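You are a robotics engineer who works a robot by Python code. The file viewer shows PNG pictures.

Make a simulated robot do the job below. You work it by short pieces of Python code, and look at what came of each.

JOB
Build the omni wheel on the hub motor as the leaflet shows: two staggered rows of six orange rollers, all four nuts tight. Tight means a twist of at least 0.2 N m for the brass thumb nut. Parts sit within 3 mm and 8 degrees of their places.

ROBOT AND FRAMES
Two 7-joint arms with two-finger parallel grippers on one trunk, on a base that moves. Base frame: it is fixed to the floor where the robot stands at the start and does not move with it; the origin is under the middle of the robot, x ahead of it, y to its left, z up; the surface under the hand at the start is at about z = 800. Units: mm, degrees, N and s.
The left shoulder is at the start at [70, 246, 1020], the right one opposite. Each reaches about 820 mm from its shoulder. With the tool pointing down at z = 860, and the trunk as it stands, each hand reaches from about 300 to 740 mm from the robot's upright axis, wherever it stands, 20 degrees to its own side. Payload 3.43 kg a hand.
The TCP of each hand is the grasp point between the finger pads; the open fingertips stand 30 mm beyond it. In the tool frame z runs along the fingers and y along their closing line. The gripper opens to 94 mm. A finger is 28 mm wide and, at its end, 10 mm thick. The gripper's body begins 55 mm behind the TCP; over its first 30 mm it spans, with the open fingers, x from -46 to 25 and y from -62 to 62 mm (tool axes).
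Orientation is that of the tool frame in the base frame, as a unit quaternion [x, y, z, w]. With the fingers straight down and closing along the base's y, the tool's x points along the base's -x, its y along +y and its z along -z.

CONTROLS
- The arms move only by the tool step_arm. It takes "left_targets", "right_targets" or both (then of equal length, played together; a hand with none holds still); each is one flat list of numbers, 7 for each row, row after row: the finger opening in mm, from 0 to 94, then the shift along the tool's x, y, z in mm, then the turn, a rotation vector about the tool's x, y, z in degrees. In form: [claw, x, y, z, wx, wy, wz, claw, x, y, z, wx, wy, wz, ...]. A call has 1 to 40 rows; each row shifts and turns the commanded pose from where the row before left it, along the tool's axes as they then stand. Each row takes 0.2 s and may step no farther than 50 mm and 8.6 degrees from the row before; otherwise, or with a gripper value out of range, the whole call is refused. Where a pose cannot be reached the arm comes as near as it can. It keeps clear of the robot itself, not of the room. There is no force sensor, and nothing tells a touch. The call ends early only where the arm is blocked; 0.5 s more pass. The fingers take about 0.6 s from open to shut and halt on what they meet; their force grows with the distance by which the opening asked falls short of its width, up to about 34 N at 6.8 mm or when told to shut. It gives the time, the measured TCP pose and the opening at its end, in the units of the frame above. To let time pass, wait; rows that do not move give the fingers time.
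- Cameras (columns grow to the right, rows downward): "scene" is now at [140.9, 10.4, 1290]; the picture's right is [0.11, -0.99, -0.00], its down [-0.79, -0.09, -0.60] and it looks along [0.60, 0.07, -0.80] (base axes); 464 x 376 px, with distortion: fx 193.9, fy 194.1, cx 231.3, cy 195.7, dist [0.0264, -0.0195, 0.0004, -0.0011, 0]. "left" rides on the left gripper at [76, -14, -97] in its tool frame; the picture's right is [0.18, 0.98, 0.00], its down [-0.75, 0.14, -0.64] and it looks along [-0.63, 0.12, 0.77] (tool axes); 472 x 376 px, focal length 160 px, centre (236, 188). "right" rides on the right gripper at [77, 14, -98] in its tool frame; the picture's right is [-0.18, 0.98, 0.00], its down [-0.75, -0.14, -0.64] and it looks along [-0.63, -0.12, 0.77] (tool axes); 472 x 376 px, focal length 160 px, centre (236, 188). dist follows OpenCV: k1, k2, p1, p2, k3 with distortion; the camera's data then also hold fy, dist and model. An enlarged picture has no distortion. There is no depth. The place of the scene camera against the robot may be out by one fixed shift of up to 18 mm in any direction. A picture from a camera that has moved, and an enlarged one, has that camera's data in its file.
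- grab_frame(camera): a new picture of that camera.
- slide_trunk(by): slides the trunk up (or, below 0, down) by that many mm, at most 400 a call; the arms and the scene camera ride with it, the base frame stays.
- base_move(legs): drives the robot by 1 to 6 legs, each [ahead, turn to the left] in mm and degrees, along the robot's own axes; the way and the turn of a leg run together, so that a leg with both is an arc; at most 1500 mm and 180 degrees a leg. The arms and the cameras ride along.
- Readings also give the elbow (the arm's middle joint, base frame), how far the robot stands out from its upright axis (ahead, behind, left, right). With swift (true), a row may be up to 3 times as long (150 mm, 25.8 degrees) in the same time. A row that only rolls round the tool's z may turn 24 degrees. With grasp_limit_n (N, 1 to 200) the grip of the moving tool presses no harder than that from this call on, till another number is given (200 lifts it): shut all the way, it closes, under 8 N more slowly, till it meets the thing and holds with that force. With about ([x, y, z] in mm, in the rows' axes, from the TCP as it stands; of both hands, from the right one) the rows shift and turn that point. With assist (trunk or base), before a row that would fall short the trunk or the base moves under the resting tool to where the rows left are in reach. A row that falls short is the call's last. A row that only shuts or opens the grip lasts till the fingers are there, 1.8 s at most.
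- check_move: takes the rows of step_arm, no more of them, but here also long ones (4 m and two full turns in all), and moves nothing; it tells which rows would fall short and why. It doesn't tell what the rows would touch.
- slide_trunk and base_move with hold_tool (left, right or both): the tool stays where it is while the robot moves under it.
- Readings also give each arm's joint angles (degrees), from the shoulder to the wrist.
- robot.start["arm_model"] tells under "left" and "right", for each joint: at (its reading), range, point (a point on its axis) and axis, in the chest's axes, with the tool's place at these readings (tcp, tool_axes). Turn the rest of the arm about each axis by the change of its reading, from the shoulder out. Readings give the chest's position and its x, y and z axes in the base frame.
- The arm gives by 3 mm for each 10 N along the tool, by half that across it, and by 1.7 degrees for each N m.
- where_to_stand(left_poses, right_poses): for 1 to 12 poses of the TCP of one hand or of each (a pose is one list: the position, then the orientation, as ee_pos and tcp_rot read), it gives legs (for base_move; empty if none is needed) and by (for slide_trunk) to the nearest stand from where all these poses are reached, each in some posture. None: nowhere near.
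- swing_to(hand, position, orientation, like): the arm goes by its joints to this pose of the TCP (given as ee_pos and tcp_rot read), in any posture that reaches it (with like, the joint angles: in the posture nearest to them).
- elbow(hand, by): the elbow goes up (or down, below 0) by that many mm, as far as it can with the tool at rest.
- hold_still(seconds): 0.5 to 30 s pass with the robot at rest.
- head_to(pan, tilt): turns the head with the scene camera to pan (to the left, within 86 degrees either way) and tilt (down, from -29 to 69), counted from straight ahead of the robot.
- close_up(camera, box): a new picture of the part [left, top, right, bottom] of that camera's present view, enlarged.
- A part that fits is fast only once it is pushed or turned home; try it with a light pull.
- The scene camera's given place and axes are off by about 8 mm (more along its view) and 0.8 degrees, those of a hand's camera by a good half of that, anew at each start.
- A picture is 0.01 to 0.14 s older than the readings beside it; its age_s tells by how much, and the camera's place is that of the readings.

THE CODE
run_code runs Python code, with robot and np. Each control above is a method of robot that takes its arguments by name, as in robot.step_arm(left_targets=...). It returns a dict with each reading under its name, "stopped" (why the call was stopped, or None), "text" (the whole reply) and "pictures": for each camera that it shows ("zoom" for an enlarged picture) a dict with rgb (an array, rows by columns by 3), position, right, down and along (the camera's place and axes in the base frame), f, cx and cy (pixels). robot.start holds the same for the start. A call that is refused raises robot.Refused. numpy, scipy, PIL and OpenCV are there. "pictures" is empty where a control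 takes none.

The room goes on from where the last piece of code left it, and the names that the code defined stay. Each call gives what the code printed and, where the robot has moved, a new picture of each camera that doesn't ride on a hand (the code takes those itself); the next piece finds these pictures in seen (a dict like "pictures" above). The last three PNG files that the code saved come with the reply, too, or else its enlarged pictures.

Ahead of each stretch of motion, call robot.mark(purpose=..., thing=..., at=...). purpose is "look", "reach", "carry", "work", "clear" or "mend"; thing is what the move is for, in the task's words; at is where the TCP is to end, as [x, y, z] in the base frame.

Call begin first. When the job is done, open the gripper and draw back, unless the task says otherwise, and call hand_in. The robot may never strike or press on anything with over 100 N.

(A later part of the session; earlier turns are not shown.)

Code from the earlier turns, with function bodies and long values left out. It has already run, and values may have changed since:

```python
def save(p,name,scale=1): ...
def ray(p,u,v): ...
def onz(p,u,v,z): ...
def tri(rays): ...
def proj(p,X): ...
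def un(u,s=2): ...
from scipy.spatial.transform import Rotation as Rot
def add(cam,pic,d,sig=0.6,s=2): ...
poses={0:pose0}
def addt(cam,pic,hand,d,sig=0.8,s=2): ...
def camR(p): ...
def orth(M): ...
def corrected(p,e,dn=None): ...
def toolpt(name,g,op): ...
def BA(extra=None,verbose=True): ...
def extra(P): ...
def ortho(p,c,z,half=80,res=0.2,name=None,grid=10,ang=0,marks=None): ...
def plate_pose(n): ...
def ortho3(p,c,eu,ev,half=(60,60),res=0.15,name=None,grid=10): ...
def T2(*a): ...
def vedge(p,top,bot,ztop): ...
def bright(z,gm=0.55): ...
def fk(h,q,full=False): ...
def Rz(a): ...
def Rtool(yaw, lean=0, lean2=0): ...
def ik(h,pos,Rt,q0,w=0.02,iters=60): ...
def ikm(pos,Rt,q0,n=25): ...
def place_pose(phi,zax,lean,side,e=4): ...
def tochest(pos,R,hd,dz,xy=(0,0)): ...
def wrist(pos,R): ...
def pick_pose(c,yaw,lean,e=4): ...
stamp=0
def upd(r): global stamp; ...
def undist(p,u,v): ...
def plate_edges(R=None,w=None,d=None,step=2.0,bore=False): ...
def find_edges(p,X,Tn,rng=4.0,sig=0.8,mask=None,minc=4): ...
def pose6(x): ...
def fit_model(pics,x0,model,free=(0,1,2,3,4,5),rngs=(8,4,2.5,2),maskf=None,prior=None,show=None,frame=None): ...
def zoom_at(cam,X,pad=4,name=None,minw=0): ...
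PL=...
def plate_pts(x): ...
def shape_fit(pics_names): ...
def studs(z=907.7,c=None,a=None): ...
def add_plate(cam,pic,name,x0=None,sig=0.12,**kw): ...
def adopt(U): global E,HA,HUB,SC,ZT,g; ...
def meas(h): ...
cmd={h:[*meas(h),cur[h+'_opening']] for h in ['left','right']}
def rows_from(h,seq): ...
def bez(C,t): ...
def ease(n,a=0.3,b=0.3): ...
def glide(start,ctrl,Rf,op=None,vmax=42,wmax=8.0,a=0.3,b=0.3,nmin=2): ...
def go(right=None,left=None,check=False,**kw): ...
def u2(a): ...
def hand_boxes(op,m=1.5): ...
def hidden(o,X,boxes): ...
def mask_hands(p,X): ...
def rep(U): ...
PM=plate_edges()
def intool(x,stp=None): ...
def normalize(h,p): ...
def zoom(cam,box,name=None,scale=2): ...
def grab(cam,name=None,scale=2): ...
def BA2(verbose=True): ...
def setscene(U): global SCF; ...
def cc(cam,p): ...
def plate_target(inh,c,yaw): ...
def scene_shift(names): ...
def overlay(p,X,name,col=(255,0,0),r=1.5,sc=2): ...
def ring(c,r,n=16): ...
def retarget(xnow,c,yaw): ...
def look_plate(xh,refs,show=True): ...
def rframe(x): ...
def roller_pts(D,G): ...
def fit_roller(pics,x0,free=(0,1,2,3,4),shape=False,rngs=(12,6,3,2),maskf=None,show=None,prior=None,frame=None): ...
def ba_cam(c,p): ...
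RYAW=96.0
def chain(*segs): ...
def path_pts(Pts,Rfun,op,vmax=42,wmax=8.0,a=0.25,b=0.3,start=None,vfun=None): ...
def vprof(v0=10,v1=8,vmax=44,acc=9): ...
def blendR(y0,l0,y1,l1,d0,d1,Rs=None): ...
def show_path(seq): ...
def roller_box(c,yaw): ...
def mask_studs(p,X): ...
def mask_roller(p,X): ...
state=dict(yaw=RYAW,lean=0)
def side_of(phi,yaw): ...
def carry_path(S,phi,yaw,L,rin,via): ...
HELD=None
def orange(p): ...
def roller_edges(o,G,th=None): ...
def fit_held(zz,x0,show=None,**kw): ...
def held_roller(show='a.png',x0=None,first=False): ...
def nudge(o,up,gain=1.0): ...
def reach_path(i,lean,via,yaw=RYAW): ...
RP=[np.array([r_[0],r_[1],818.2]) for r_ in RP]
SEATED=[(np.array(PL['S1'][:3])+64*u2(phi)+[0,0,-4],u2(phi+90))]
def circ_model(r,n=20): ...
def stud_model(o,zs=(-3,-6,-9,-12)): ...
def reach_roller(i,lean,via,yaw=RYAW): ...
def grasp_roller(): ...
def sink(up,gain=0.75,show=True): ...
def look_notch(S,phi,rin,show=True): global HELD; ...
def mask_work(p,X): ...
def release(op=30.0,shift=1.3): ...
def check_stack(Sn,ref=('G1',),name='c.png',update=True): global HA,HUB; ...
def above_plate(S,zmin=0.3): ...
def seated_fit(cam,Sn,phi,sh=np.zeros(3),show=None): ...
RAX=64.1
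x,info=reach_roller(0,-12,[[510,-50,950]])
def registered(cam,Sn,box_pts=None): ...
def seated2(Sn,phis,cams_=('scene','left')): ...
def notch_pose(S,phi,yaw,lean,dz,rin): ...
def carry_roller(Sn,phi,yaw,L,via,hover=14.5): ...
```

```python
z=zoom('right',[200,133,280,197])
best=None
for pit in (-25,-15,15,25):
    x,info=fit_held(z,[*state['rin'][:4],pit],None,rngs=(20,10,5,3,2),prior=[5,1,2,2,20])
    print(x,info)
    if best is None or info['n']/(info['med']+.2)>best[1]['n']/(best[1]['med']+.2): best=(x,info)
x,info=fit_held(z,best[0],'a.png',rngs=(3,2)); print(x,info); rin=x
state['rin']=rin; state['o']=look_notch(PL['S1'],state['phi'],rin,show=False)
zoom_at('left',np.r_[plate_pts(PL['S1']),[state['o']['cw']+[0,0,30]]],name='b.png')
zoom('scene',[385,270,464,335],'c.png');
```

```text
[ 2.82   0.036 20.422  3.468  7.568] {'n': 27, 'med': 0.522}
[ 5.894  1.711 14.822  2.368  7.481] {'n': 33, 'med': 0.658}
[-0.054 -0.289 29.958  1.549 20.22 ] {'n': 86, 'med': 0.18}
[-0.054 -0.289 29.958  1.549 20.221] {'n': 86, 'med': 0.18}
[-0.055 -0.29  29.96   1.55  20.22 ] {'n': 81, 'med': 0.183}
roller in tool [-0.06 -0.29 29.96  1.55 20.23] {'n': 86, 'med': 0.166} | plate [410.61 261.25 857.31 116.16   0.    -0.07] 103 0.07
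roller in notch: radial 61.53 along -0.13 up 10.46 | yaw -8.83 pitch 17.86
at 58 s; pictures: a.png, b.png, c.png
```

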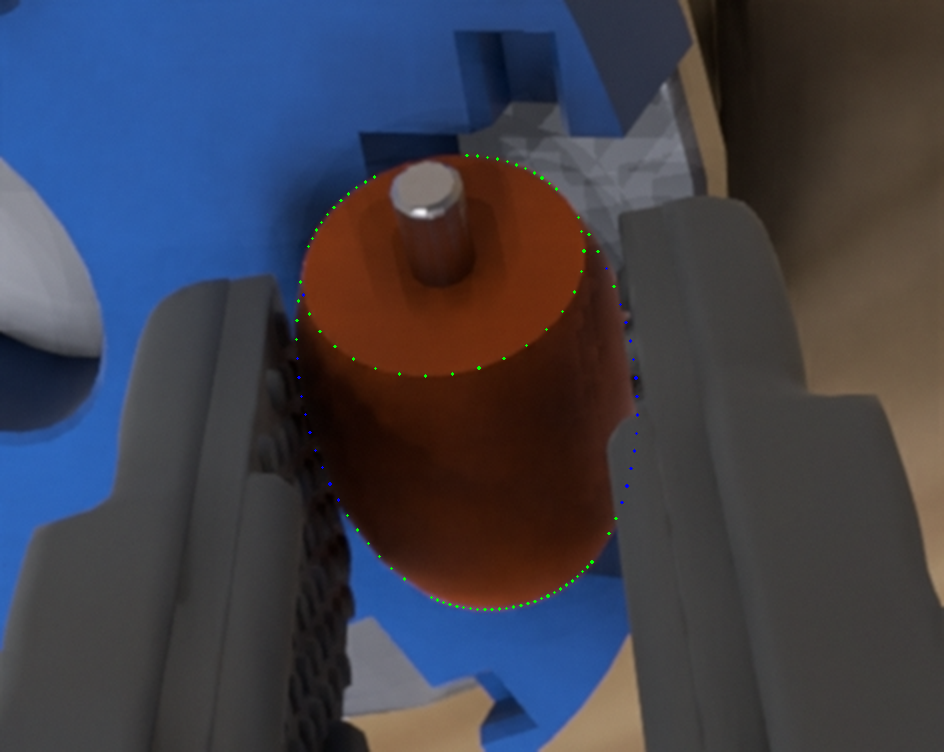

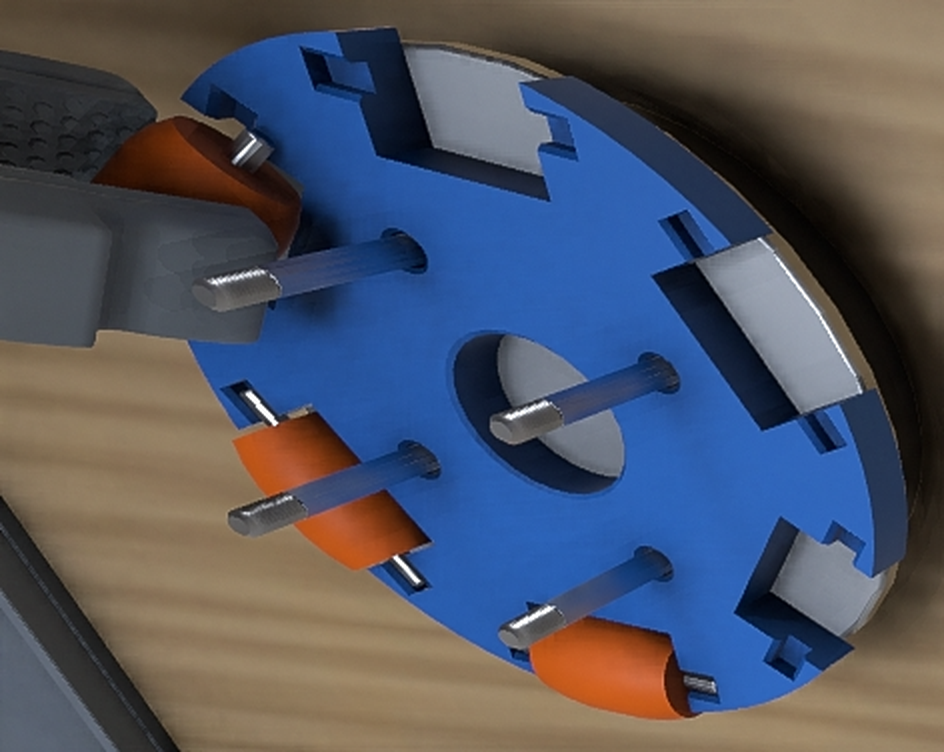

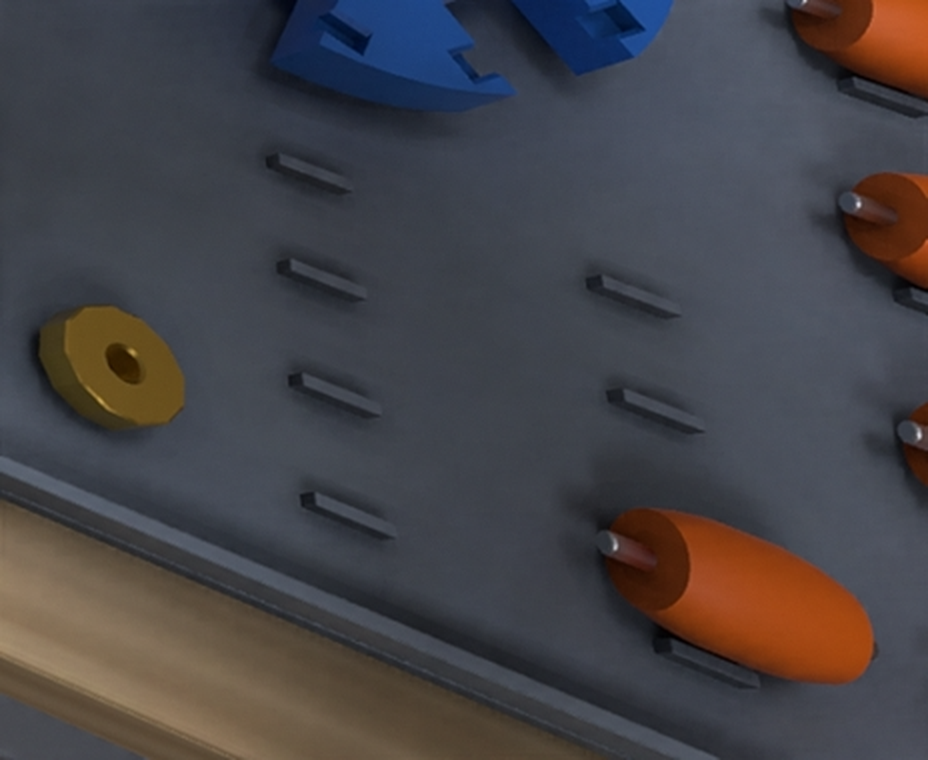

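```python
def level_roller(up,n=6):
    o=state['o']; p0,R0,_=cmd['right']; c0=p0+R0@state['rin'][:3]
    a=o['N']@o['a']; b=o['N'][:,1]; w=np.cross(a,b); w*=np.arcsin(np.linalg.norm(w))/np.linalg.norm(w)
    d=nudge(o,up); seq=[]
    for s in ease(n):
        R=Rot.from_rotvec(w*s).as_matrix()@R0; seq.append((c0+d*min(1,2*s)-R@state['rin'][:3],R,0))
    return seq
seq=level_roller(11.5); go(seq,check=True)
robot.mark(purpose='mend',thing='orange roller',at=list(map(float,seq[-1][0])))
go(seq)
state['o']=look_notch(PL['S1'],state['phi'],state['rin'])
```

```text
6 rows: every row is in reach
right t 60.1 pos [376.9 191.5 895.3] err [-1.2  0.1  0.6] [ 0.24 -0.27 -0.16] open 24.8 q [101.  55.  74. 135. -78. -58. -32.]
roller in tool [-0.09 -0.3  29.96  1.55 20.14] {'n': 85, 'med': 0.142} | plate [410.8  260.76 857.3  116.15   0.    -0.  ] 98 0.15
roller in notch: radial 64.14 along 0.56 up 11.97 | yaw 0.09 pitch 0.10
at 60 s; pictures: scene, a.png, b.png
```

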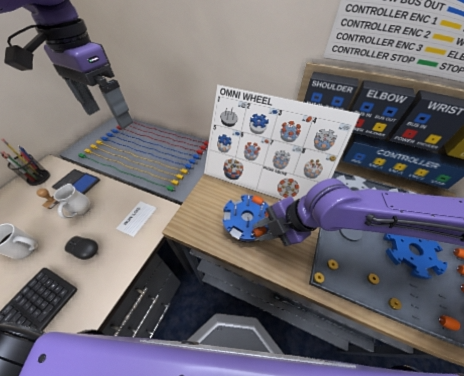

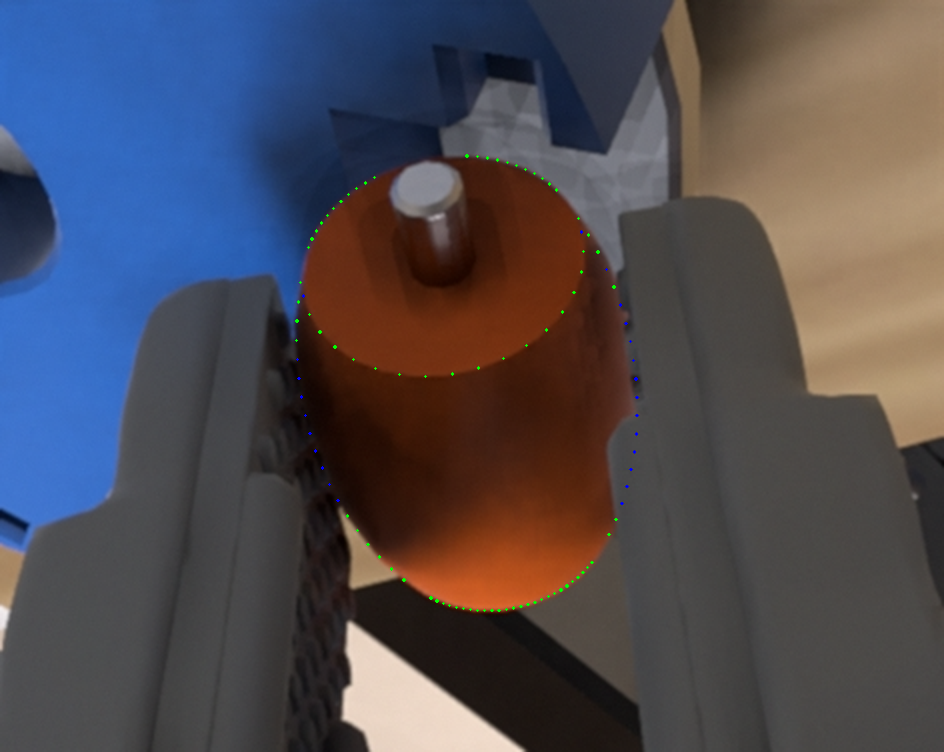

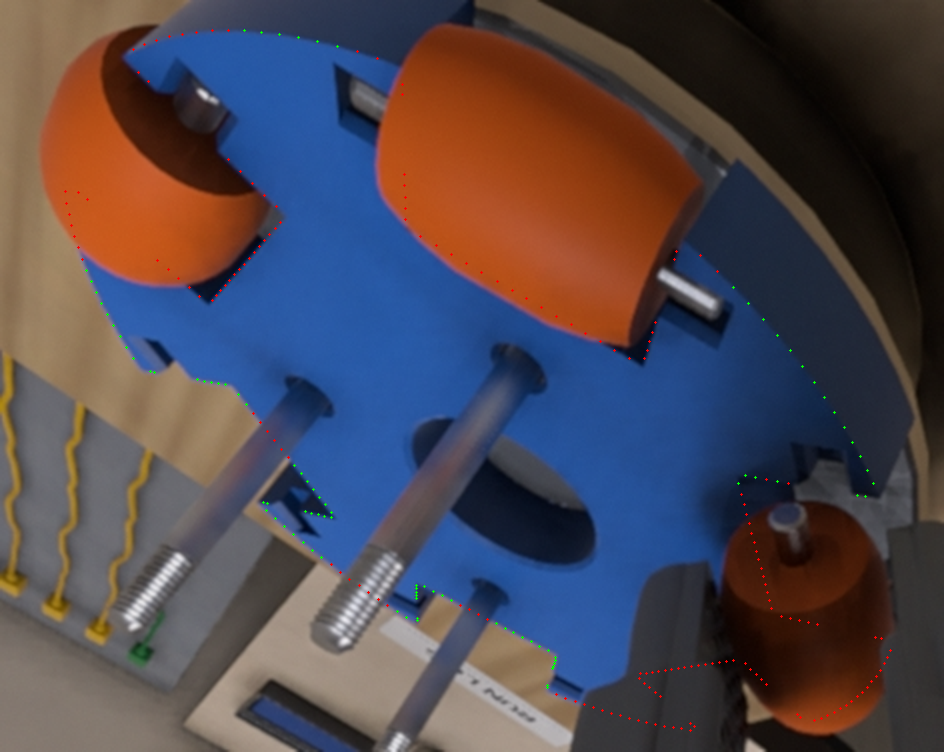

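```python
def cross_check(cams_=('scene',),show='a.png'):
    global HELD
    o=state['o']; S=PL[state['S']]; phi=state['phi']; c=np.array(S[:3])+Rz(phi)@o['v']; HELD=(c,u2(phi+90))
    pics=[registered(cm,state['S'])[0] for cm in cams_]; HELD=None
    t,R=pose6(o['xp']); t0,R0=pose6(S); dR=R0@R.T; tt,RR,op=poses[stamp]['right']; tt=t0+dR@(tt-t); RR=dR@RR
    z=cc('right',zoom('right',[200,133,280,197])); z.update(position=t0+dR@(z['position']-t),right=dR@z['right'],down=dR@z['down'],along=dR@z['along'])
    def m(p,X):
        B=hand_boxes(op,0.5); o_=RR.T@(p['position']-tt)
        if np.linalg.norm(o_)>200: B.append((np.array([55,-10,-130]),np.array([105,38,-80])))
        return ~hidden(o_,(X-tt)@RR,B)
    x,info=fit_roller(pics+[z],[*c,phi+90,0],rngs=(6,3,2),maskf=m,show=show,prior=[9,9,9,3,3])
    v=Rz(-phi)@(x[:3]-S[:3]); print('two views: radial %.2f along %.2f up %.2f yaw %.1f pitch %.1f'%(*v,x[3]-phi-90,x[4]),info); return v
v=cross_check()
```

```text
two views: radial 63.93 along -0.14 up 11.57 yaw 0.3 pitch 0.2 {'n': 141, 'med': 0.166}
at 60 s; pictures: a.png
```

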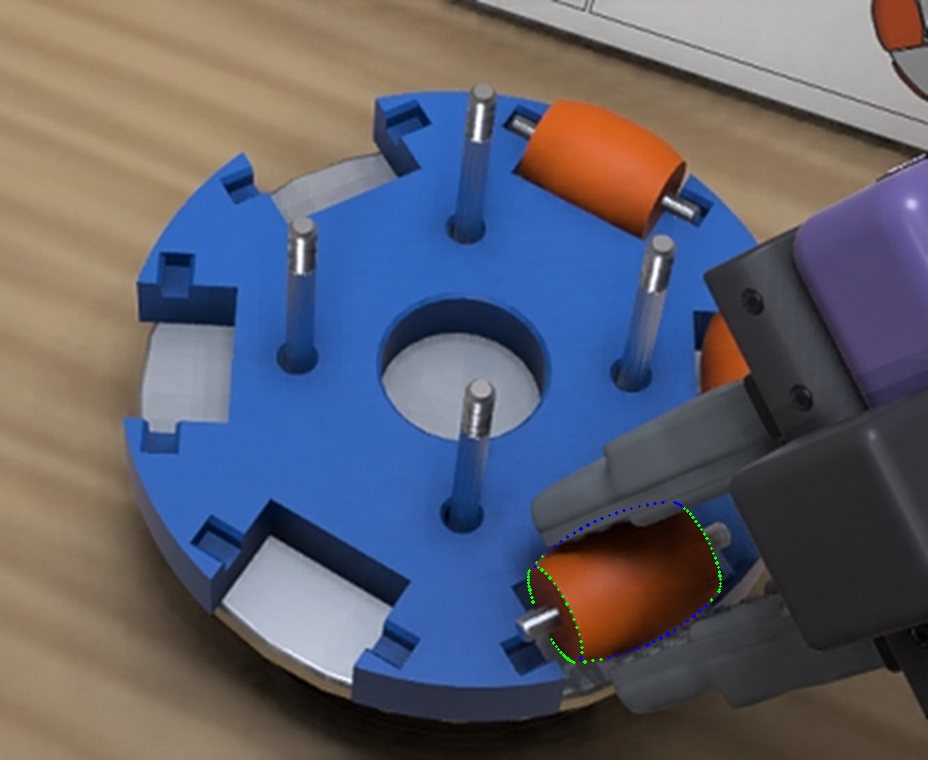

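```python
state['o']['v']=0.3*state['o']['v']+0.7*v
robot.mark(purpose='carry',thing='orange roller',at=list(map(float,cmd['right'][0]-[0,0,11.5])))
o=sink(0.2)
v=cross_check(show='c.png')
```

```text
right t 61.2 pos [377.1 192.6 883.4] err [-0.9  1.3  0.2] [ 0.24 -0.27 -0.16] open 24.8 q [100.  54.  73. 135. -81. -57. -32.]
roller in tool [-0.06 -0.3  29.96  1.56 20.26] {'n': 55, 'med': 0.235} | plate [410.45 261.37 857.71 116.11  -0.13   0.01] 95 0.15
roller in notch: radial 63.81 along 0.33 up -0.38 | yaw 0.10 pitch 0.09
two views: radial 63.68 along -0.17 up -0.63 yaw 0.2 pitch -0.3 {'n': 104, 'med': 0.135}
at 61 s; pictures: scene, a.png, b.png, c.png
```

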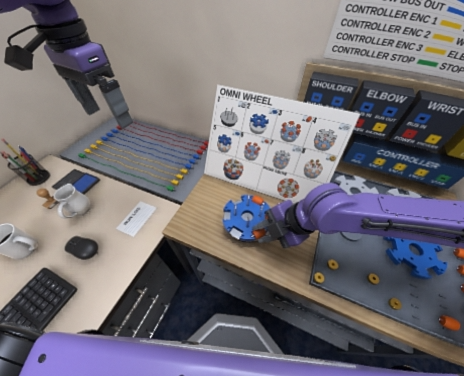

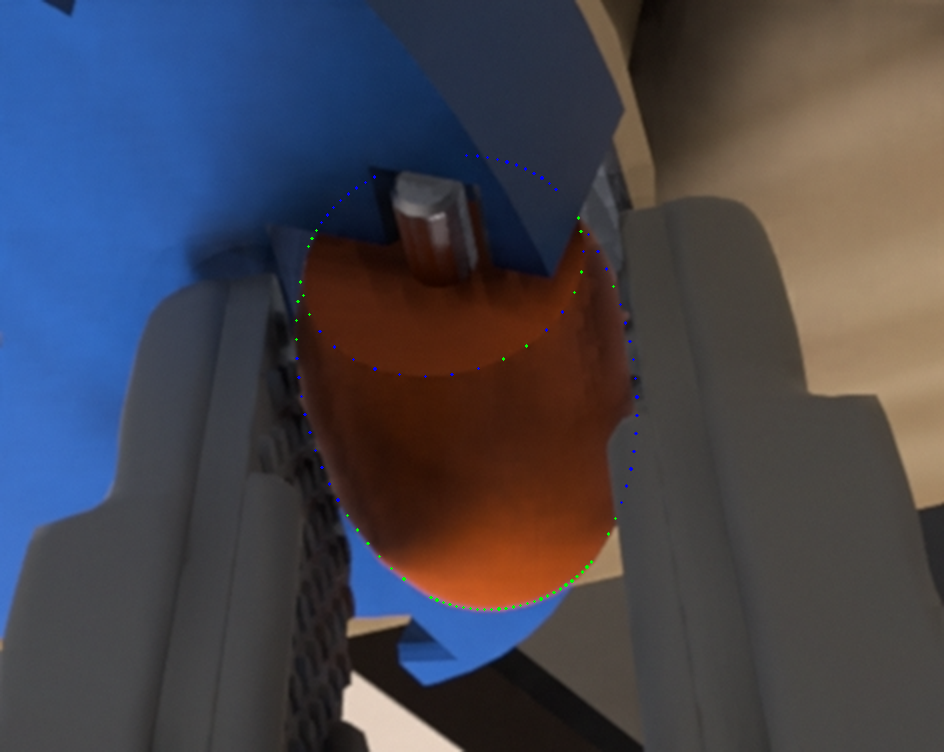

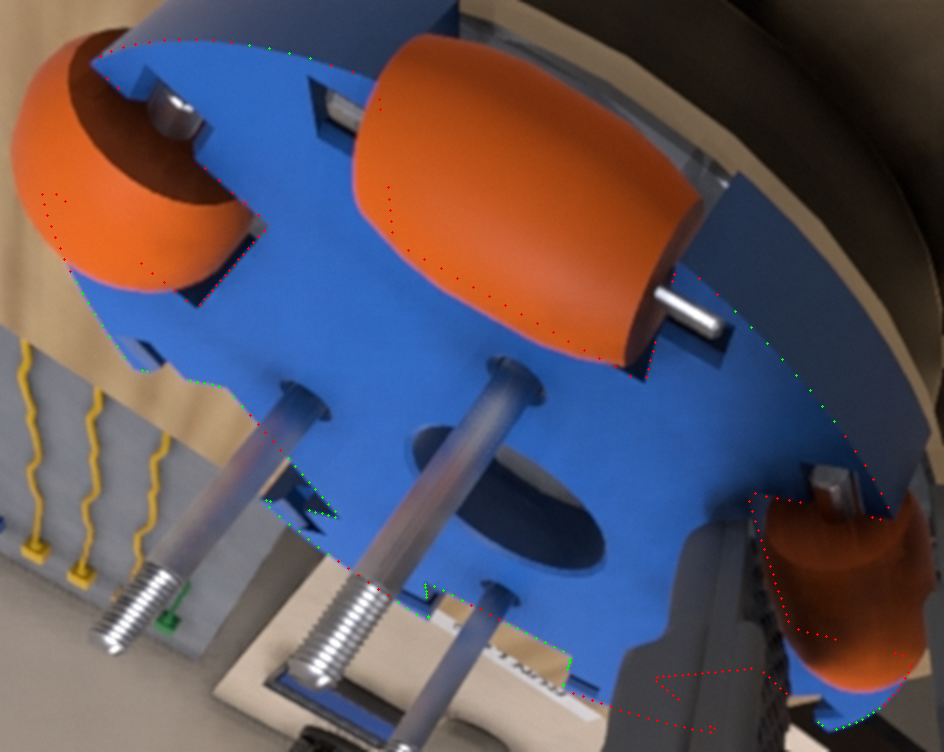

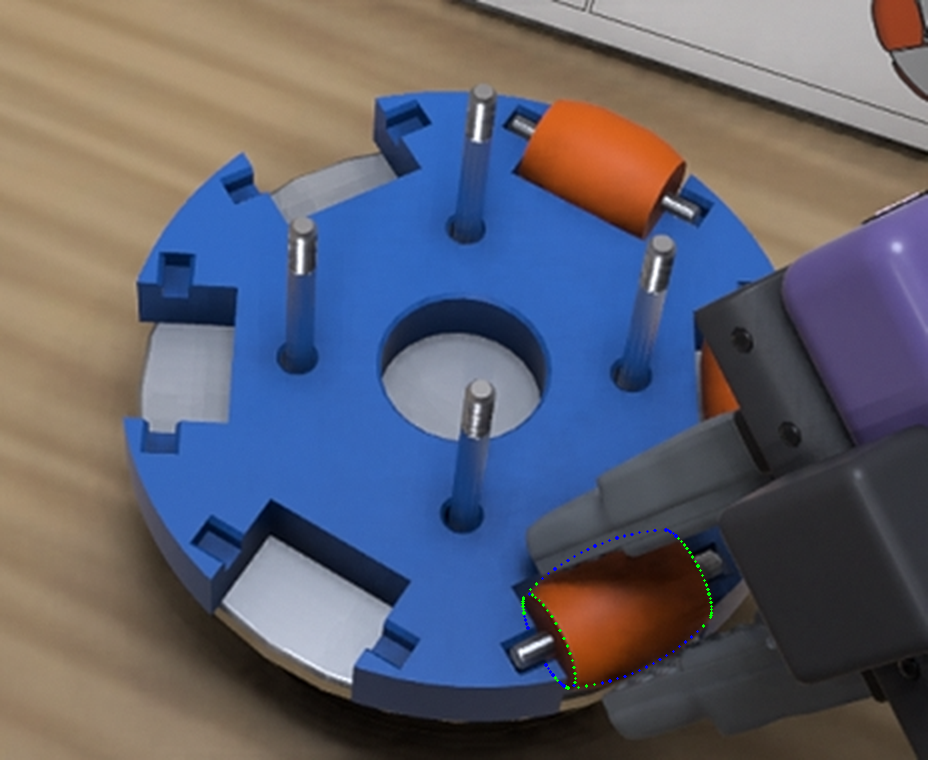

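```python
release()
def grasp_roller(force=25):
    p0,R0,_=cmd['right']; pa=p0+R0@(state['v']-[0,0,25.7]); pn=state['pp']
    p1=pn+(pa-pn)*0.7; print('aim',(pa-pn).round(1))
    seq=[(p0+(p1-p0)*[s**0.5,s**0.5,s],R0,38) for s in (0.25,0.6,0.87,1)]+[(p1,R0,0)]
    go(seq,grasp_limit_n=force)
    x,info,z=held_roller(show='b.png',first=True); print('held',x.round(2),info); state['rin']=x; return x,info
_look=look_notch
def look_notch(S,phi,rin,show=True):
    o=_look(S,phi,rin,show)
    z=zoom('right',[200,133,280,197]); _,info=fit_held(z,rin,None,free=(0,),rngs=(2,))
    o['steady']=info['n']>=42 and info['med']<0.6
    if not o['steady']: print('ROLLER NOT WHERE IT WAS',info)
    return o
x,info=reach_roller(1,0,[[440,100,950],[495,-90,945]])
assert info['med']<0.5 and np.abs(state['v']-[0,0,58]).max()<5
grasp_roller()
seated2('S1',[236.15]); check_stack('S1');
```

```text
right t 62.8 pos [376.1 191.3 884.2] err [-1.2  1.   0.3] [ 0.23 -0.25 -0.27] open 30.0 q [100.  55.  73. 135. -81. -57. -32.]
18 rows: every row is in reach
right t 66.8 pos [ 406.4 -264.6  876.8] err [-1.3  1.8  0.6] [ 0.09 -0.08  0.08] open 37.9 q [ 112.  139.   75.  139.  -55. -128.  -26.]
roller [ 406.57 -265.95  817.31   95.69    0.13] {'n': 98, 'med': 0.175} in tool [ 1.44 -0.55 59.06]
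aim [ 0.7 -1.4 -1.4]
right t 69.1 pos [ 407.9 -267.3  843. ] err [-0.3  0.  -0.2] [ 0.08  0.09 -0.25] open 23.7 q [ 115.  141.   67.  138.  -64. -124.  -30.]
held [-0.19 -0.11 25.26 -0.12  0.  ] {'n': 62, 'med': 0.12}
phi 236 radial 63.59 along -0.28 up -2.69 yaw 0.4 pitch -0.3 {'n': 100, 'med': 0.17}
G1 [0.574 0.46  3.056] {'n': 270, 'med': 0.08614034725020558, 'inl': 1.0}
stack [412.53 261.3  857.34 116.17   0.01  -0.  ] {'n': 167, 'med': 0.06078171906006627, 'inl': 1.0} moved [0.83 0.25 0.04 0.02]
at 69 s; pictures: scene, a.png, b.png, c.png
```

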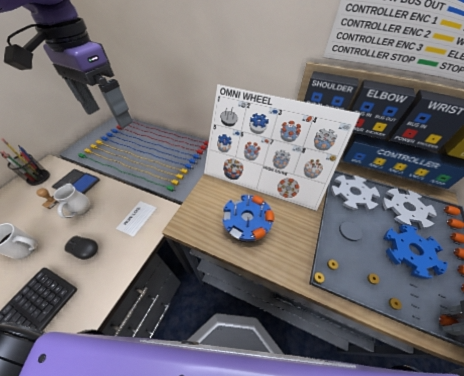

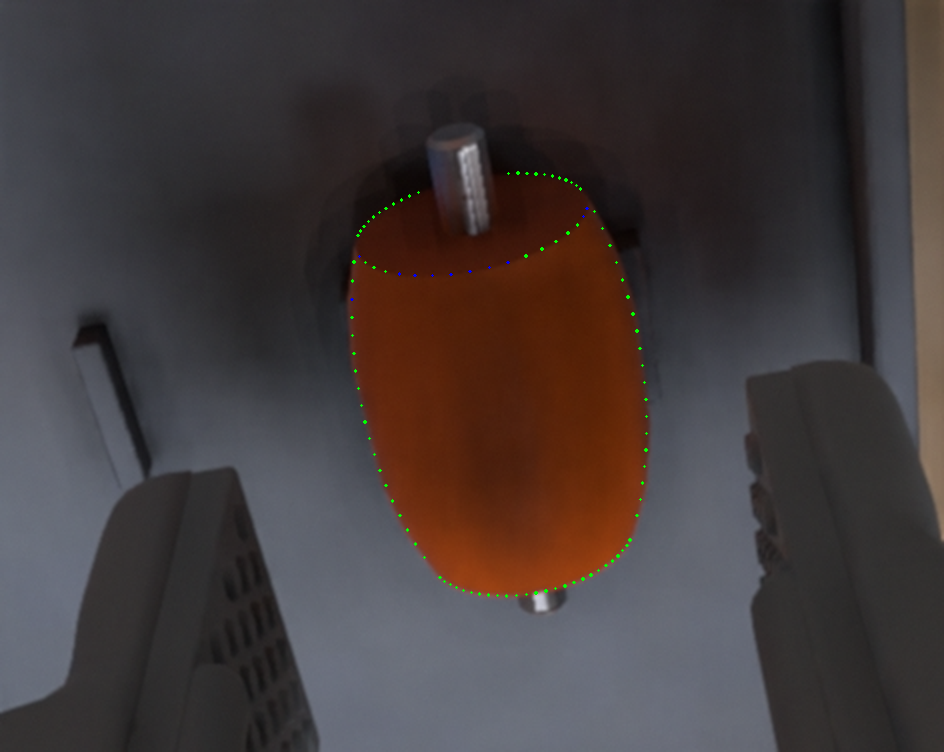

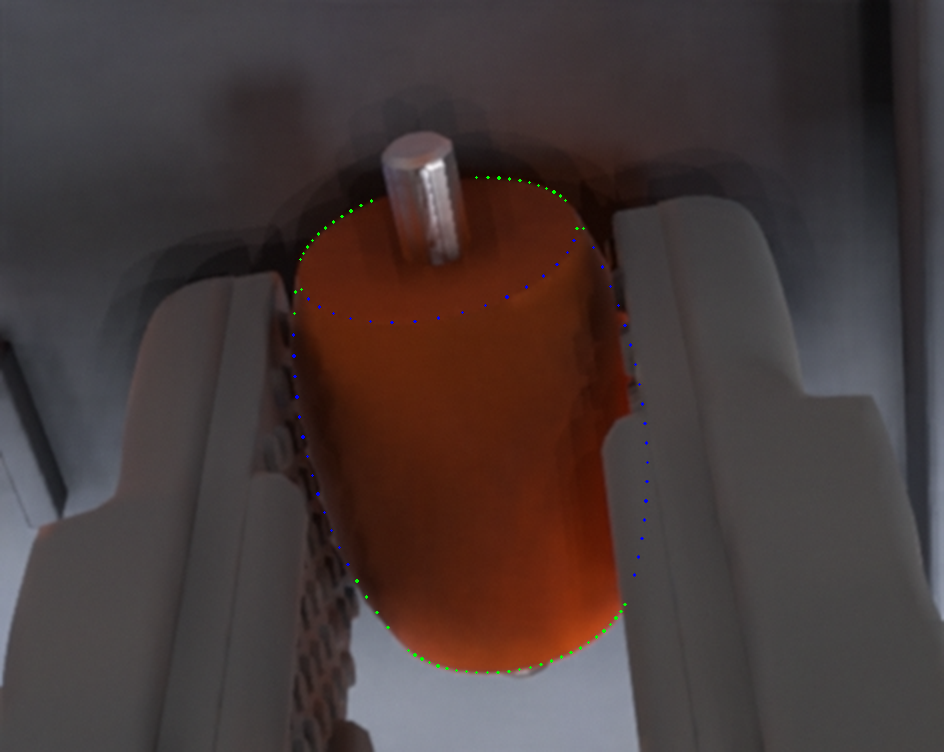

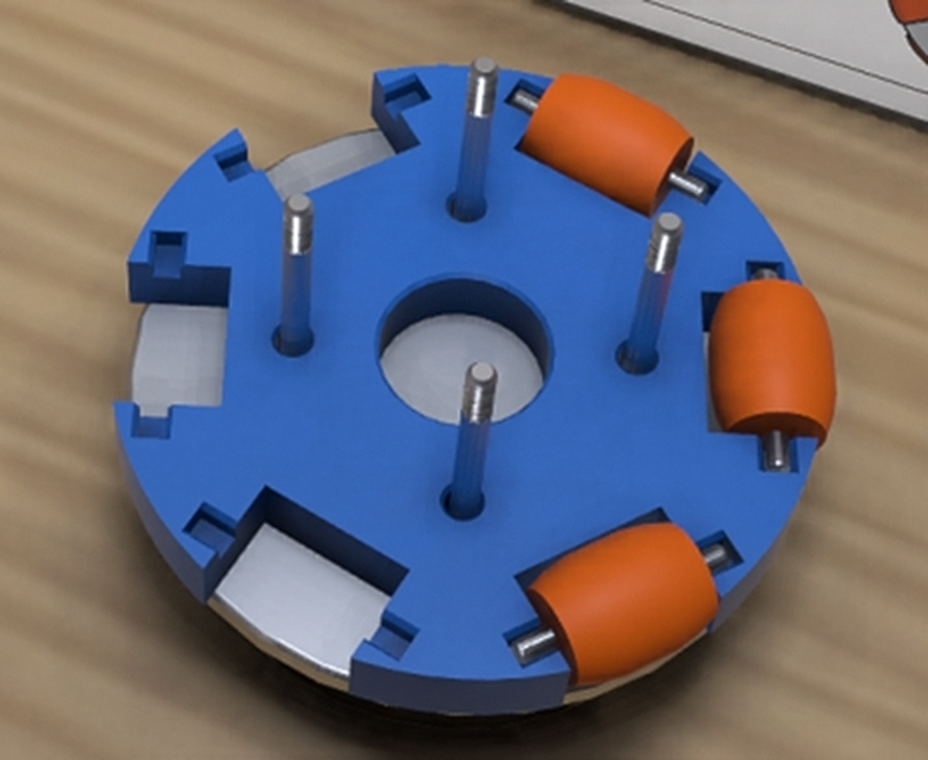

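```python
PL['S1']=[412.1,261.15,857.3,116.16,0,0]
def seat():
    o=state['o']
    if not(o['ok'] and o['steady']): print('HOLD'); return False
    v=o['v']
    if abs(v[1])>1.2 or abs(v[0]-RAX)>1.6:
        o=sink(11.5,gain=0.8,show=False); v=o['v']
        if abs(v[1])>1.5 or abs(v[0]-RAX)>1.8: print('HOLD 2'); return False
    o=sink(0.0,gain=0.8); v=o['v']
    good=o['ok'] and o['steady'] and abs(v[1])<1.3 and abs(v[0]-64)<1.3 and v[2]<1.3
    print('good' if good else 'CHECK'); return good
o=carry_roller('S1',176.16,86.16,24,lambda ph:[[495,-100,945],[420,110,950],ph+[2,-25,50]])
ok=seat()
```

```text
least gap to a stud 4.7
20 rows: every row is in reach
right t 73.6 pos [336.7 267.9 894.8] err [-1.1  2.  -0. ] [ 0.1  -0.28 -0.28] open 23.6 q [ 108.    6.   76.  114.  -61. -108.   79.]
roller in tool [-0.26 -0.05 25.26 -0.88 -0.23] {'n': 51, 'med': 0.283} | plate [412.19 261.01 857.54 116.04  -0.01  -0.06] 80 0.13
roller in notch: radial 64.92 along -1.61 up 14.19 | yaw 0.61 pitch 0.04
HOLD
at 74 s; pictures: scene, a.png, b.png
```

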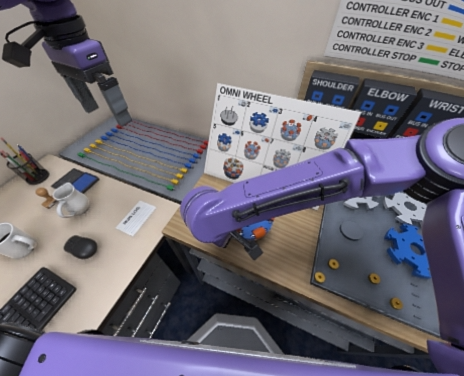

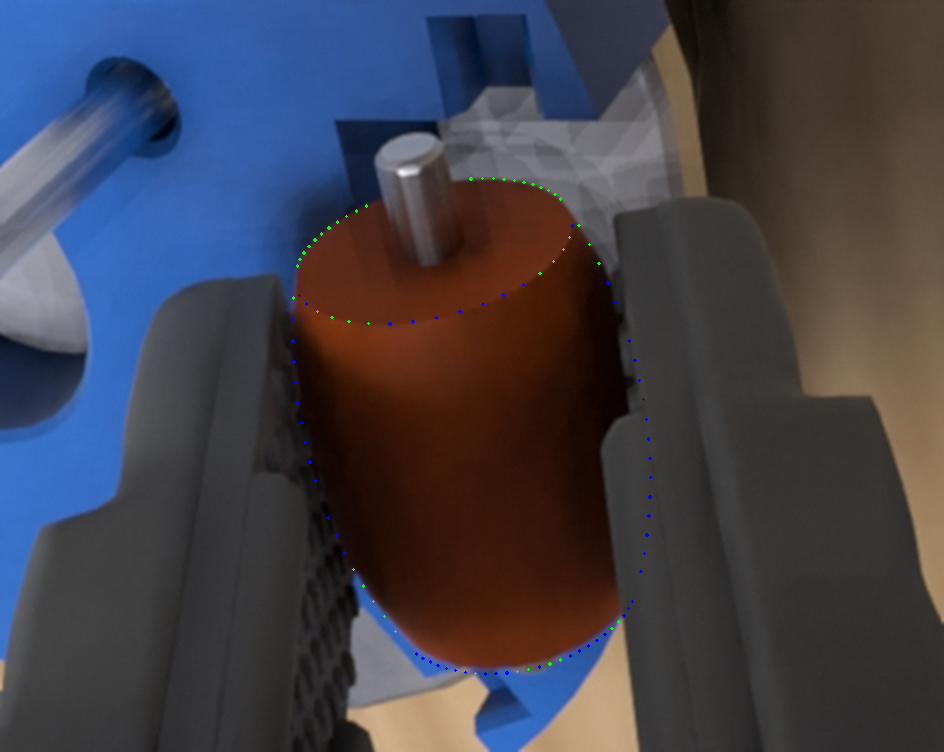

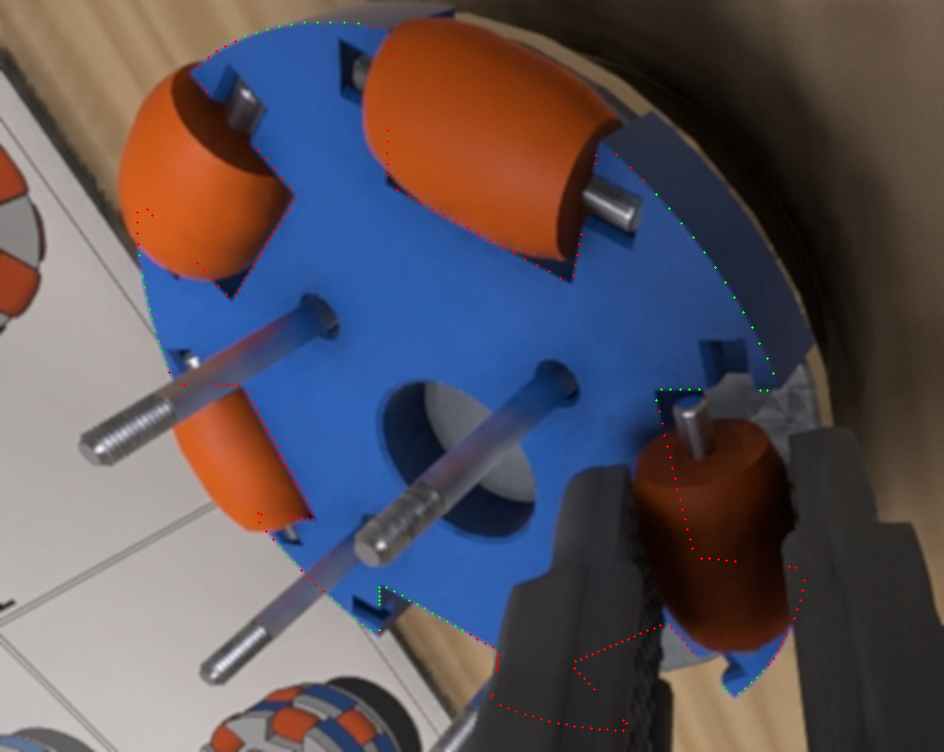

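```python
def look_notch(S,phi,rin,show=True):
    global HELD
    z=zoom('right',[200,133,280,197]); xr,info=fit_held(z,rin,'a.png' if show else None,prior=[5,0.1,0.7,0.5,0.5],rngs=(8,4,3,2))
    moved=np.abs(xr-rin); steady=info['n']>=40 and info['med']<0.5 and moved[0]<0.8 and moved[2]<1.2 and moved[4]<3
    if steady: xr=0.5*(xr+rin)
    else: print('ROLLER MOVED IN GRIP',xr-rin,info)
    t,R,_=poses[stamp]['right']; cr,Rr=rframe(xr); cw=t+R@cr; aw=R@Rr[:,0]; HELD=(cw,aw)
    zp=zoom_at('right',plate_pts(S)); xp,ip=fit_model([cc('right',zp)],S,PM,maskf=mask_work,rngs=(20,10,5,2.5,2,1.5),show='b.png' if show else None,prior=[9,9,9,.1,.03,.03]); HELD=None
    c,Rp=pose6(xp); N=Rp@Rz(phi-S[3]); v=N.T@(cw-c); a=N.T@aw; a*=np.sign(a[1])
    print('roller in tool',xr.round(2),info,'| plate',xp.round(2),ip['n'],round(ip['med'],2))
    print('roller in notch: radial %.2f along %.2f up %.2f | yaw %.2f pitch %.2f'%(v[0],v[1],v[2],-np.degrees(a[0]),np.degrees(a[2])))
    return dict(v=v,a=a,N=N,xr=xr,xp=xp,cw=cw,zp=zp,ok=ip['med']<0.3 and ip['n']>45,steady=steady)
state['o']=look_notch(PL['S1'],state['phi'],state['rin'],show=False)
print(fit_held(zoom('right',[200,133,280,197]),state['rin'],'c.png',rngs=(10,5,3,2),prior=[5,1,3,3,1]))
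cross_check(('left',),show='a.png');
```

```text
ROLLER MOVED IN GRIP [-0.729 -0.046  1.32  -1.367  0.18 ] {'n': 65, 'med': 0.213}
roller in tool [-0.92 -0.15 26.58 -1.49  0.18] {'n': 65, 'med': 0.213} | plate [412.2  261.01 857.51 116.1   -0.03  -0.08] 81 0.12
roller in notch: radial 64.29 along -2.33 up 13.08 | yaw 0.94 pitch 0.64
(array([-0.92 , -0.154, 26.579, -1.474,  0.18 ]), {'n': 65, 'med': 0.209})
two views: radial 64.16 along -2.51 up 12.82 yaw 1.1 pitch -0.5 {'n': 96, 'med': 0.188}
at 74 s; pictures: c.png, a.png
```

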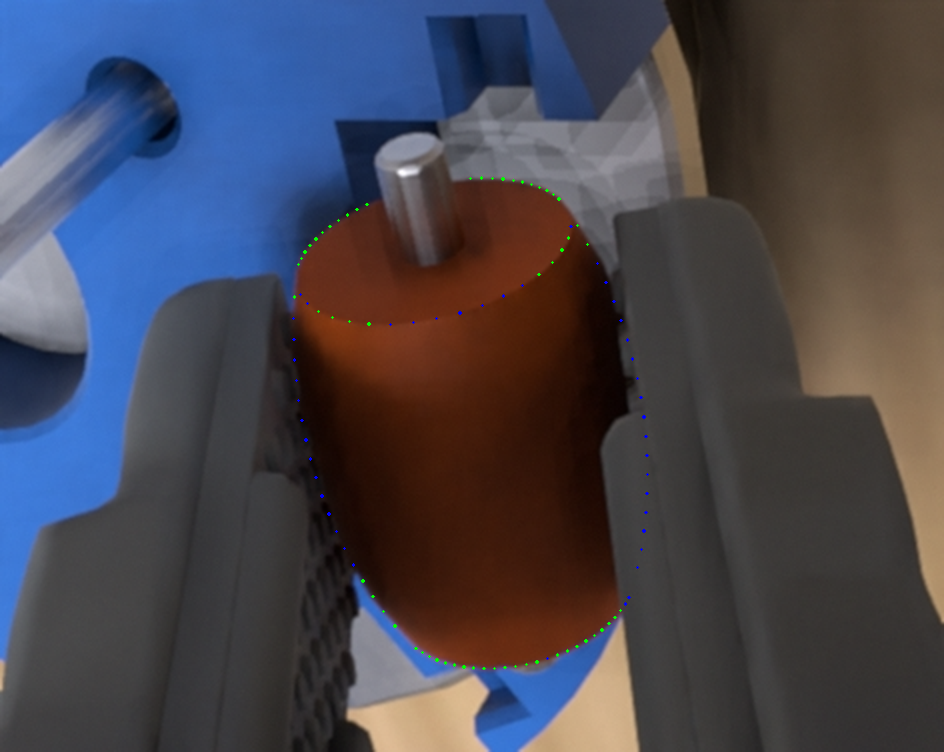

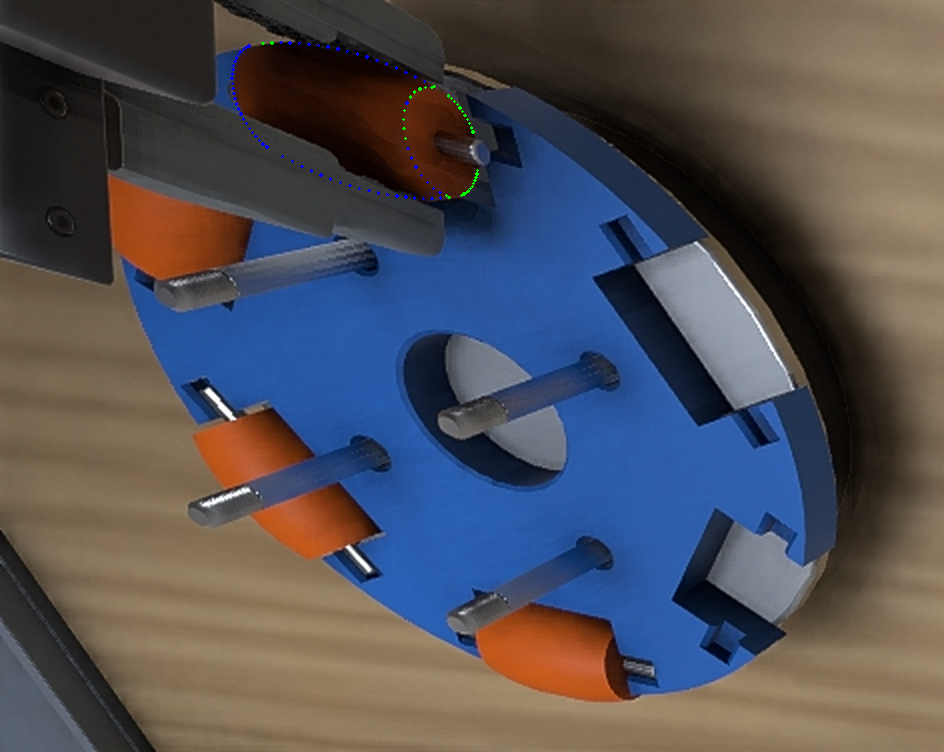

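```python
def look_notch(S,phi,rin,show=True,second=None):
    global HELD
    z=zoom('right',[200,133,280,197]); deep=state.get('deep',False)
    xr,info=fit_held(z,rin,'a.png' if show else None,prior=[5,0.1,0.05 if deep else 2,0.5,0.3],rngs=(8,4,3,2))
    moved=np.abs(xr-rin); steady=info['n']>=40 and info['med']<0.5 and moved[0]<1.5 and moved[2]<2.5 and moved[4]<3
    if not steady: print('ROLLER MOVED IN GRIP',xr-rin,info)
    else: state['rin']=xr
    t,R,_=poses[stamp]['right']; cr,Rr=rframe(xr); cw=t+R@cr; aw=R@Rr[:,0]; HELD=(cw,aw)
    zp=zoom_at('right',plate_pts(S)); xp,ip=fit_model([cc('right',zp)],S,PM,maskf=mask_work,rngs=(20,10,5,2.5,2,1.5),show='b.png' if show else None,prior=[9,9,9,.1,.03,.03]); HELD=None
    c,Rp=pose6(xp); N=Rp@Rz(phi-S[3]); v=N.T@(cw-c); a=N.T@aw; a*=np.sign(a[1])
    print('roller in tool',xr.round(2),info,'| plate',xp.round(2),ip['n'],round(ip['med'],2))
    print('roller in notch: radial %.2f along %.2f up %.2f | yaw %.2f pitch %.2f'%(v[0],v[1],v[2],-np.degrees(a[0]),np.degrees(a[2])))
    return dict(v=v,a=a,N=N,xr=xr,xp=xp,cw=cw,zp=zp,ok=ip['med']<0.3 and ip['n']>45,steady=steady)
def sink(up,gain=0.75,show=True):
    o=state['o']; p0,R0,_=cmd['right']; d=nudge(o,up,gain); rin=state['rin'][:3]
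    ye=np.degrees(o['a'][0]); ye=0.7*ye if abs(ye)>0.6 and not state.get('deep') else 0
    R1=Rz(ye)@R0; p1=p0+(R0-R1)@rin
    fr=(0.5,1) if abs(d[2])<7 else (0.2,0.55,0.85,1)
    go([(p1+d*[1,1,f],R1,0) for f in fr]); state['deep']=up<8
    state['o']=look_notch(PL[state['S']],state['phi'],state['rin'],show=show); return state['o']
state['deep']=False
state['o']=look_notch(PL['S1'],state['phi'],state['rin'],show=False)
ok=seat()
```

```text
roller in tool [-0.92 -0.15 26.58 -1.48  0.18] {'n': 65, 'med': 0.221} | plate [412.2  261.01 857.52 116.08  -0.03  -0.08] 81 0.13
roller in notch: radial 64.29 along -2.31 up 13.06 | yaw 0.95 pitch 0.64
right t 74.2 pos [337.6 266.4 892.7] err [-0.2  2.2 -0.6] [ 0.11 -0.18 -0.03] open 23.6 q [ 108.    7.   76.  115.  -61. -107.   80.]
roller in tool [-0.91 -0.14 26.56 -1.55  0.19] {'n': 64, 'med': 0.23} | plate [412.01 261.56 856.76 116.15  -0.01  -0.01] 78 0.11
roller in notch: radial 64.14 along -0.48 up 11.65 | yaw 0.56 pitch 0.64
right t 75.4 pos [336.  264.5 883.9] err [-1.8  0.7  2.3] [ 0.11 -0.18 -0.03] open 23.6 q [ 108.    6.   74.  115.  -63. -106.   80.]
roller in tool [-0.9  -0.13 26.55 -1.62  0.05] {'n': 48, 'med': 0.163} | plate [412.17 261.32 857.77 116.2   -0.    -0.01] 75 0.1
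roller in notch: radial 64.91 along 0.51 up 0.60 | yaw 0.61 pitch 0.56
good
at 75 s; pictures: scene, a.png, b.png
```

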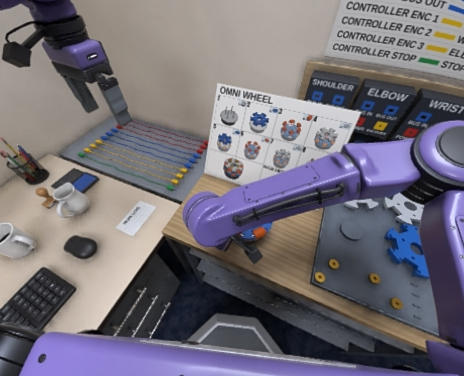

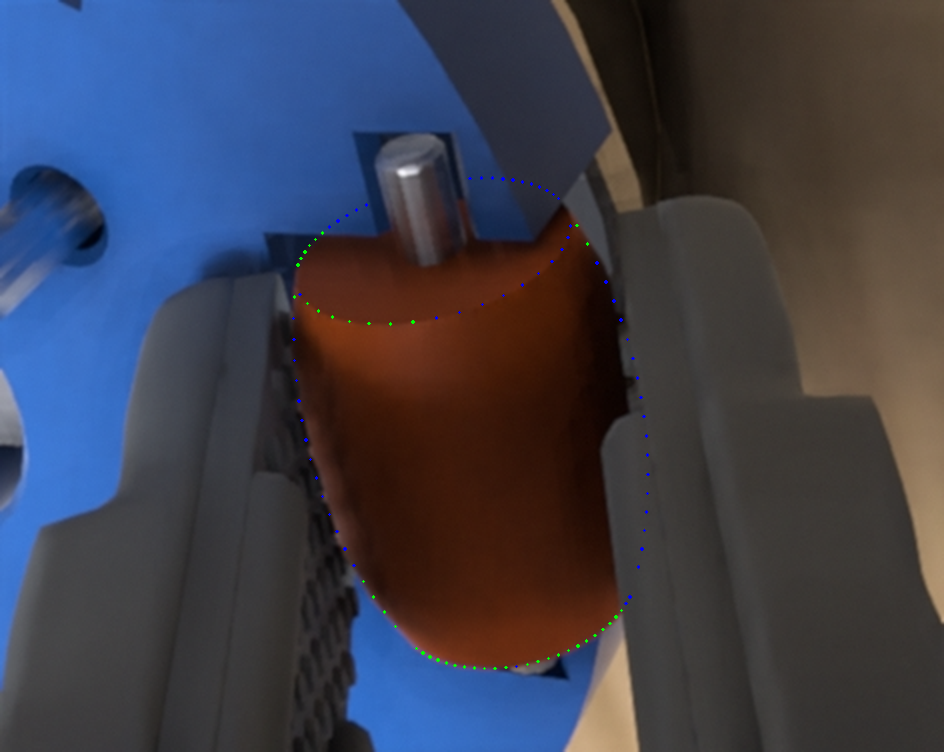

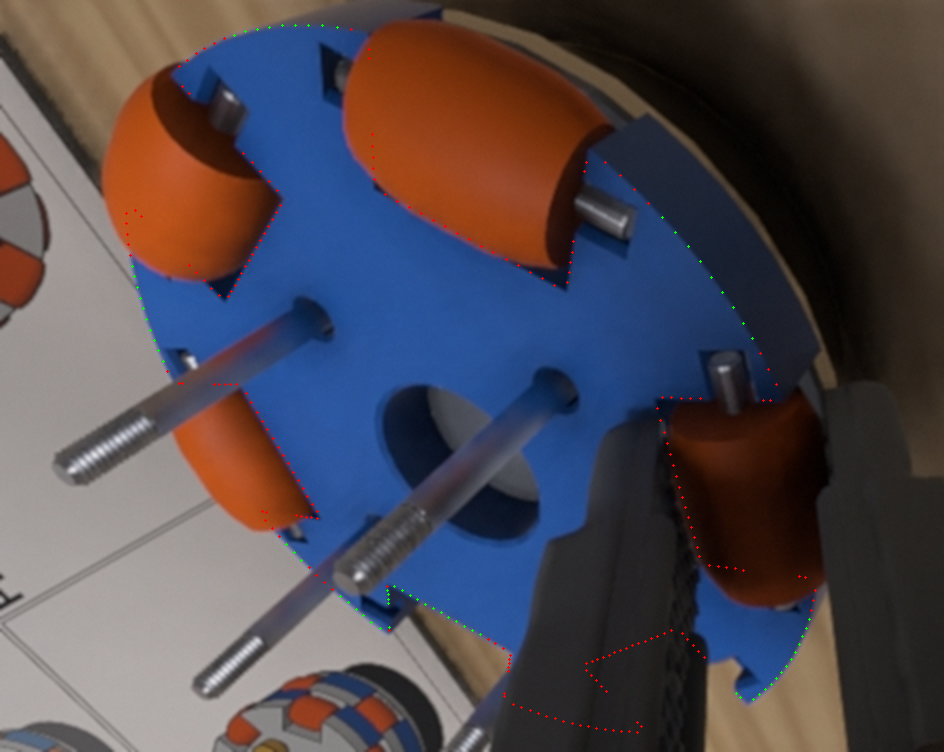

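```python
def release(op=30.0):
    shift=float(np.clip(65.3-state['o']['v'][0],0,1.3))
    p0,R0,_=cmd['right']; d=u2(state['phi'])*shift+[0,0,max(0,0.0-state['o']['v'][2])]
    robot.mark(purpose='clear',thing='orange roller',at=list(map(float,p0+d)))
    go([(p0+d*0.3,R0,op),(p0+d,R0,op)]); state['deep']=False
    S=PL[state['S']]; SEATED.append((np.array(S[:3])+64*u2(state['phi'])+[0,0,-3],u2(state['phi']+90)))
def stud_gap(seq,held=False):
    dm=99
    for (pa,Ra,op),(pb,Rb,_) in zip(seq[:-1],seq[1:]):
        for f_ in np.linspace(0,1,6):
            w=max(op,24)/2+10.3
            p_=pa+(pb-pa)*f_; Q=np.array([p_+Ra@[x_,y_,z_] for x_ in(-13.5,-7,0,7,13.5) for y_ in(-w,-w+9,w-9,w) for z_ in(30,20,10)])
            for s in studs(ZT): dm=min(dm,np.hypot(np.maximum(np.linalg.norm(Q[:,:2]-s[:2],axis=1)-3,0),np.maximum(Q[:,2]-ZT,0)).min())
    return dm
def reach_roller(i,lean,via,yaw=RYAW):
    seq,pp=reach_path(i,lean,via,yaw); dm=stud_gap(seq); print('gap to studs',round(dm,1))
    r=go(seq,check=True)
    if 'every row is in reach' not in r['text'] or dm<3: show_path(seq); raise RuntimeError('reach')
    robot.mark(purpose='reach',thing='orange roller',at=list(map(float,pp)))
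    go(seq); state.update(yaw=yaw,lean=lean,i=i,pp=pp)
    zr=zoom_at('right',roller_box(RP[i],RYAW),minw=80)
    x,info=fit_roller([cc('right',zr)],[*RP[i],RYAW,0],rngs=(30,15,6,3,2),maskf=mask_hands,show='a.png',prior=[9,9,9,9,0.1])
    t,R,_=poses[stamp]['right']; v=R.T@(x[:3]-t); state['v']=v; state['x']=x
    print('roller',x.round(2),info,'in tool',v.round(2))
    assert info['med']<0.5 and np.abs(x[:3]-RP[i]).max()<5
    return x,info
release()
HUB=np.array([412.0,260.6])
reach_roller(5,0,[[420,110,955],[500,-100,945]])
grasp_roller(18)
seated2('S1',[176.16]); check_stack('S1');
```

```text
right t 76.1 pos [335.7 264.7 880.3] err [-1.7  0.8 -1.3] [ 0.11 -0.18 -0.03] open 30.0 q [ 108.    6.   74.  115.  -63. -106.   80.]
gap to studs 8.2
22 rows: every row is in reach
right t 81.2 pos [ 464.3 -326.6  876.8] err [-1.3 -0.1  0.6] [ 0.09 -0.24 -0.25] open 37.6 q [ 114.  130.   75.  121.  -57. -126.  -36.]
roller [ 464.38 -327.37  817.95   95.84    0.04] {'n': 99, 'med': 0.217} in tool [ 0.6   0.35 58.65]
aim [-0.3 -0.6 -0.9]
right t 83.3 pos [ 464.2 -326.3  843.4] err [-1.2  0.6 -0.1] [ 0.09 -0.24 -0.25] open 23.9 q [ 118.  132.   68.  120.  -64. -122.  -39.]
held [ 0.86 -0.07 25.11 -0.13  0.01] {'n': 61, 'med': 0.153}
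phi 176 radial 63.53 along 0.37 up -2.84 yaw 0.3 pitch -0.2 {'n': 111, 'med': 0.204}
G1 [0.59  0.414 1.059] {'n': 270, 'med': 0.08827957149651156, 'inl': 1.0}
stack [412.54 261.3  857.31 116.18   0.02  -0.02] {'n': 132, 'med': 0.07753088732616675, 'inl': 1.0} moved [0.44 0.15 0.01 0.02]
at 83 s; pictures: scene, a.png, b.png, c.png
```

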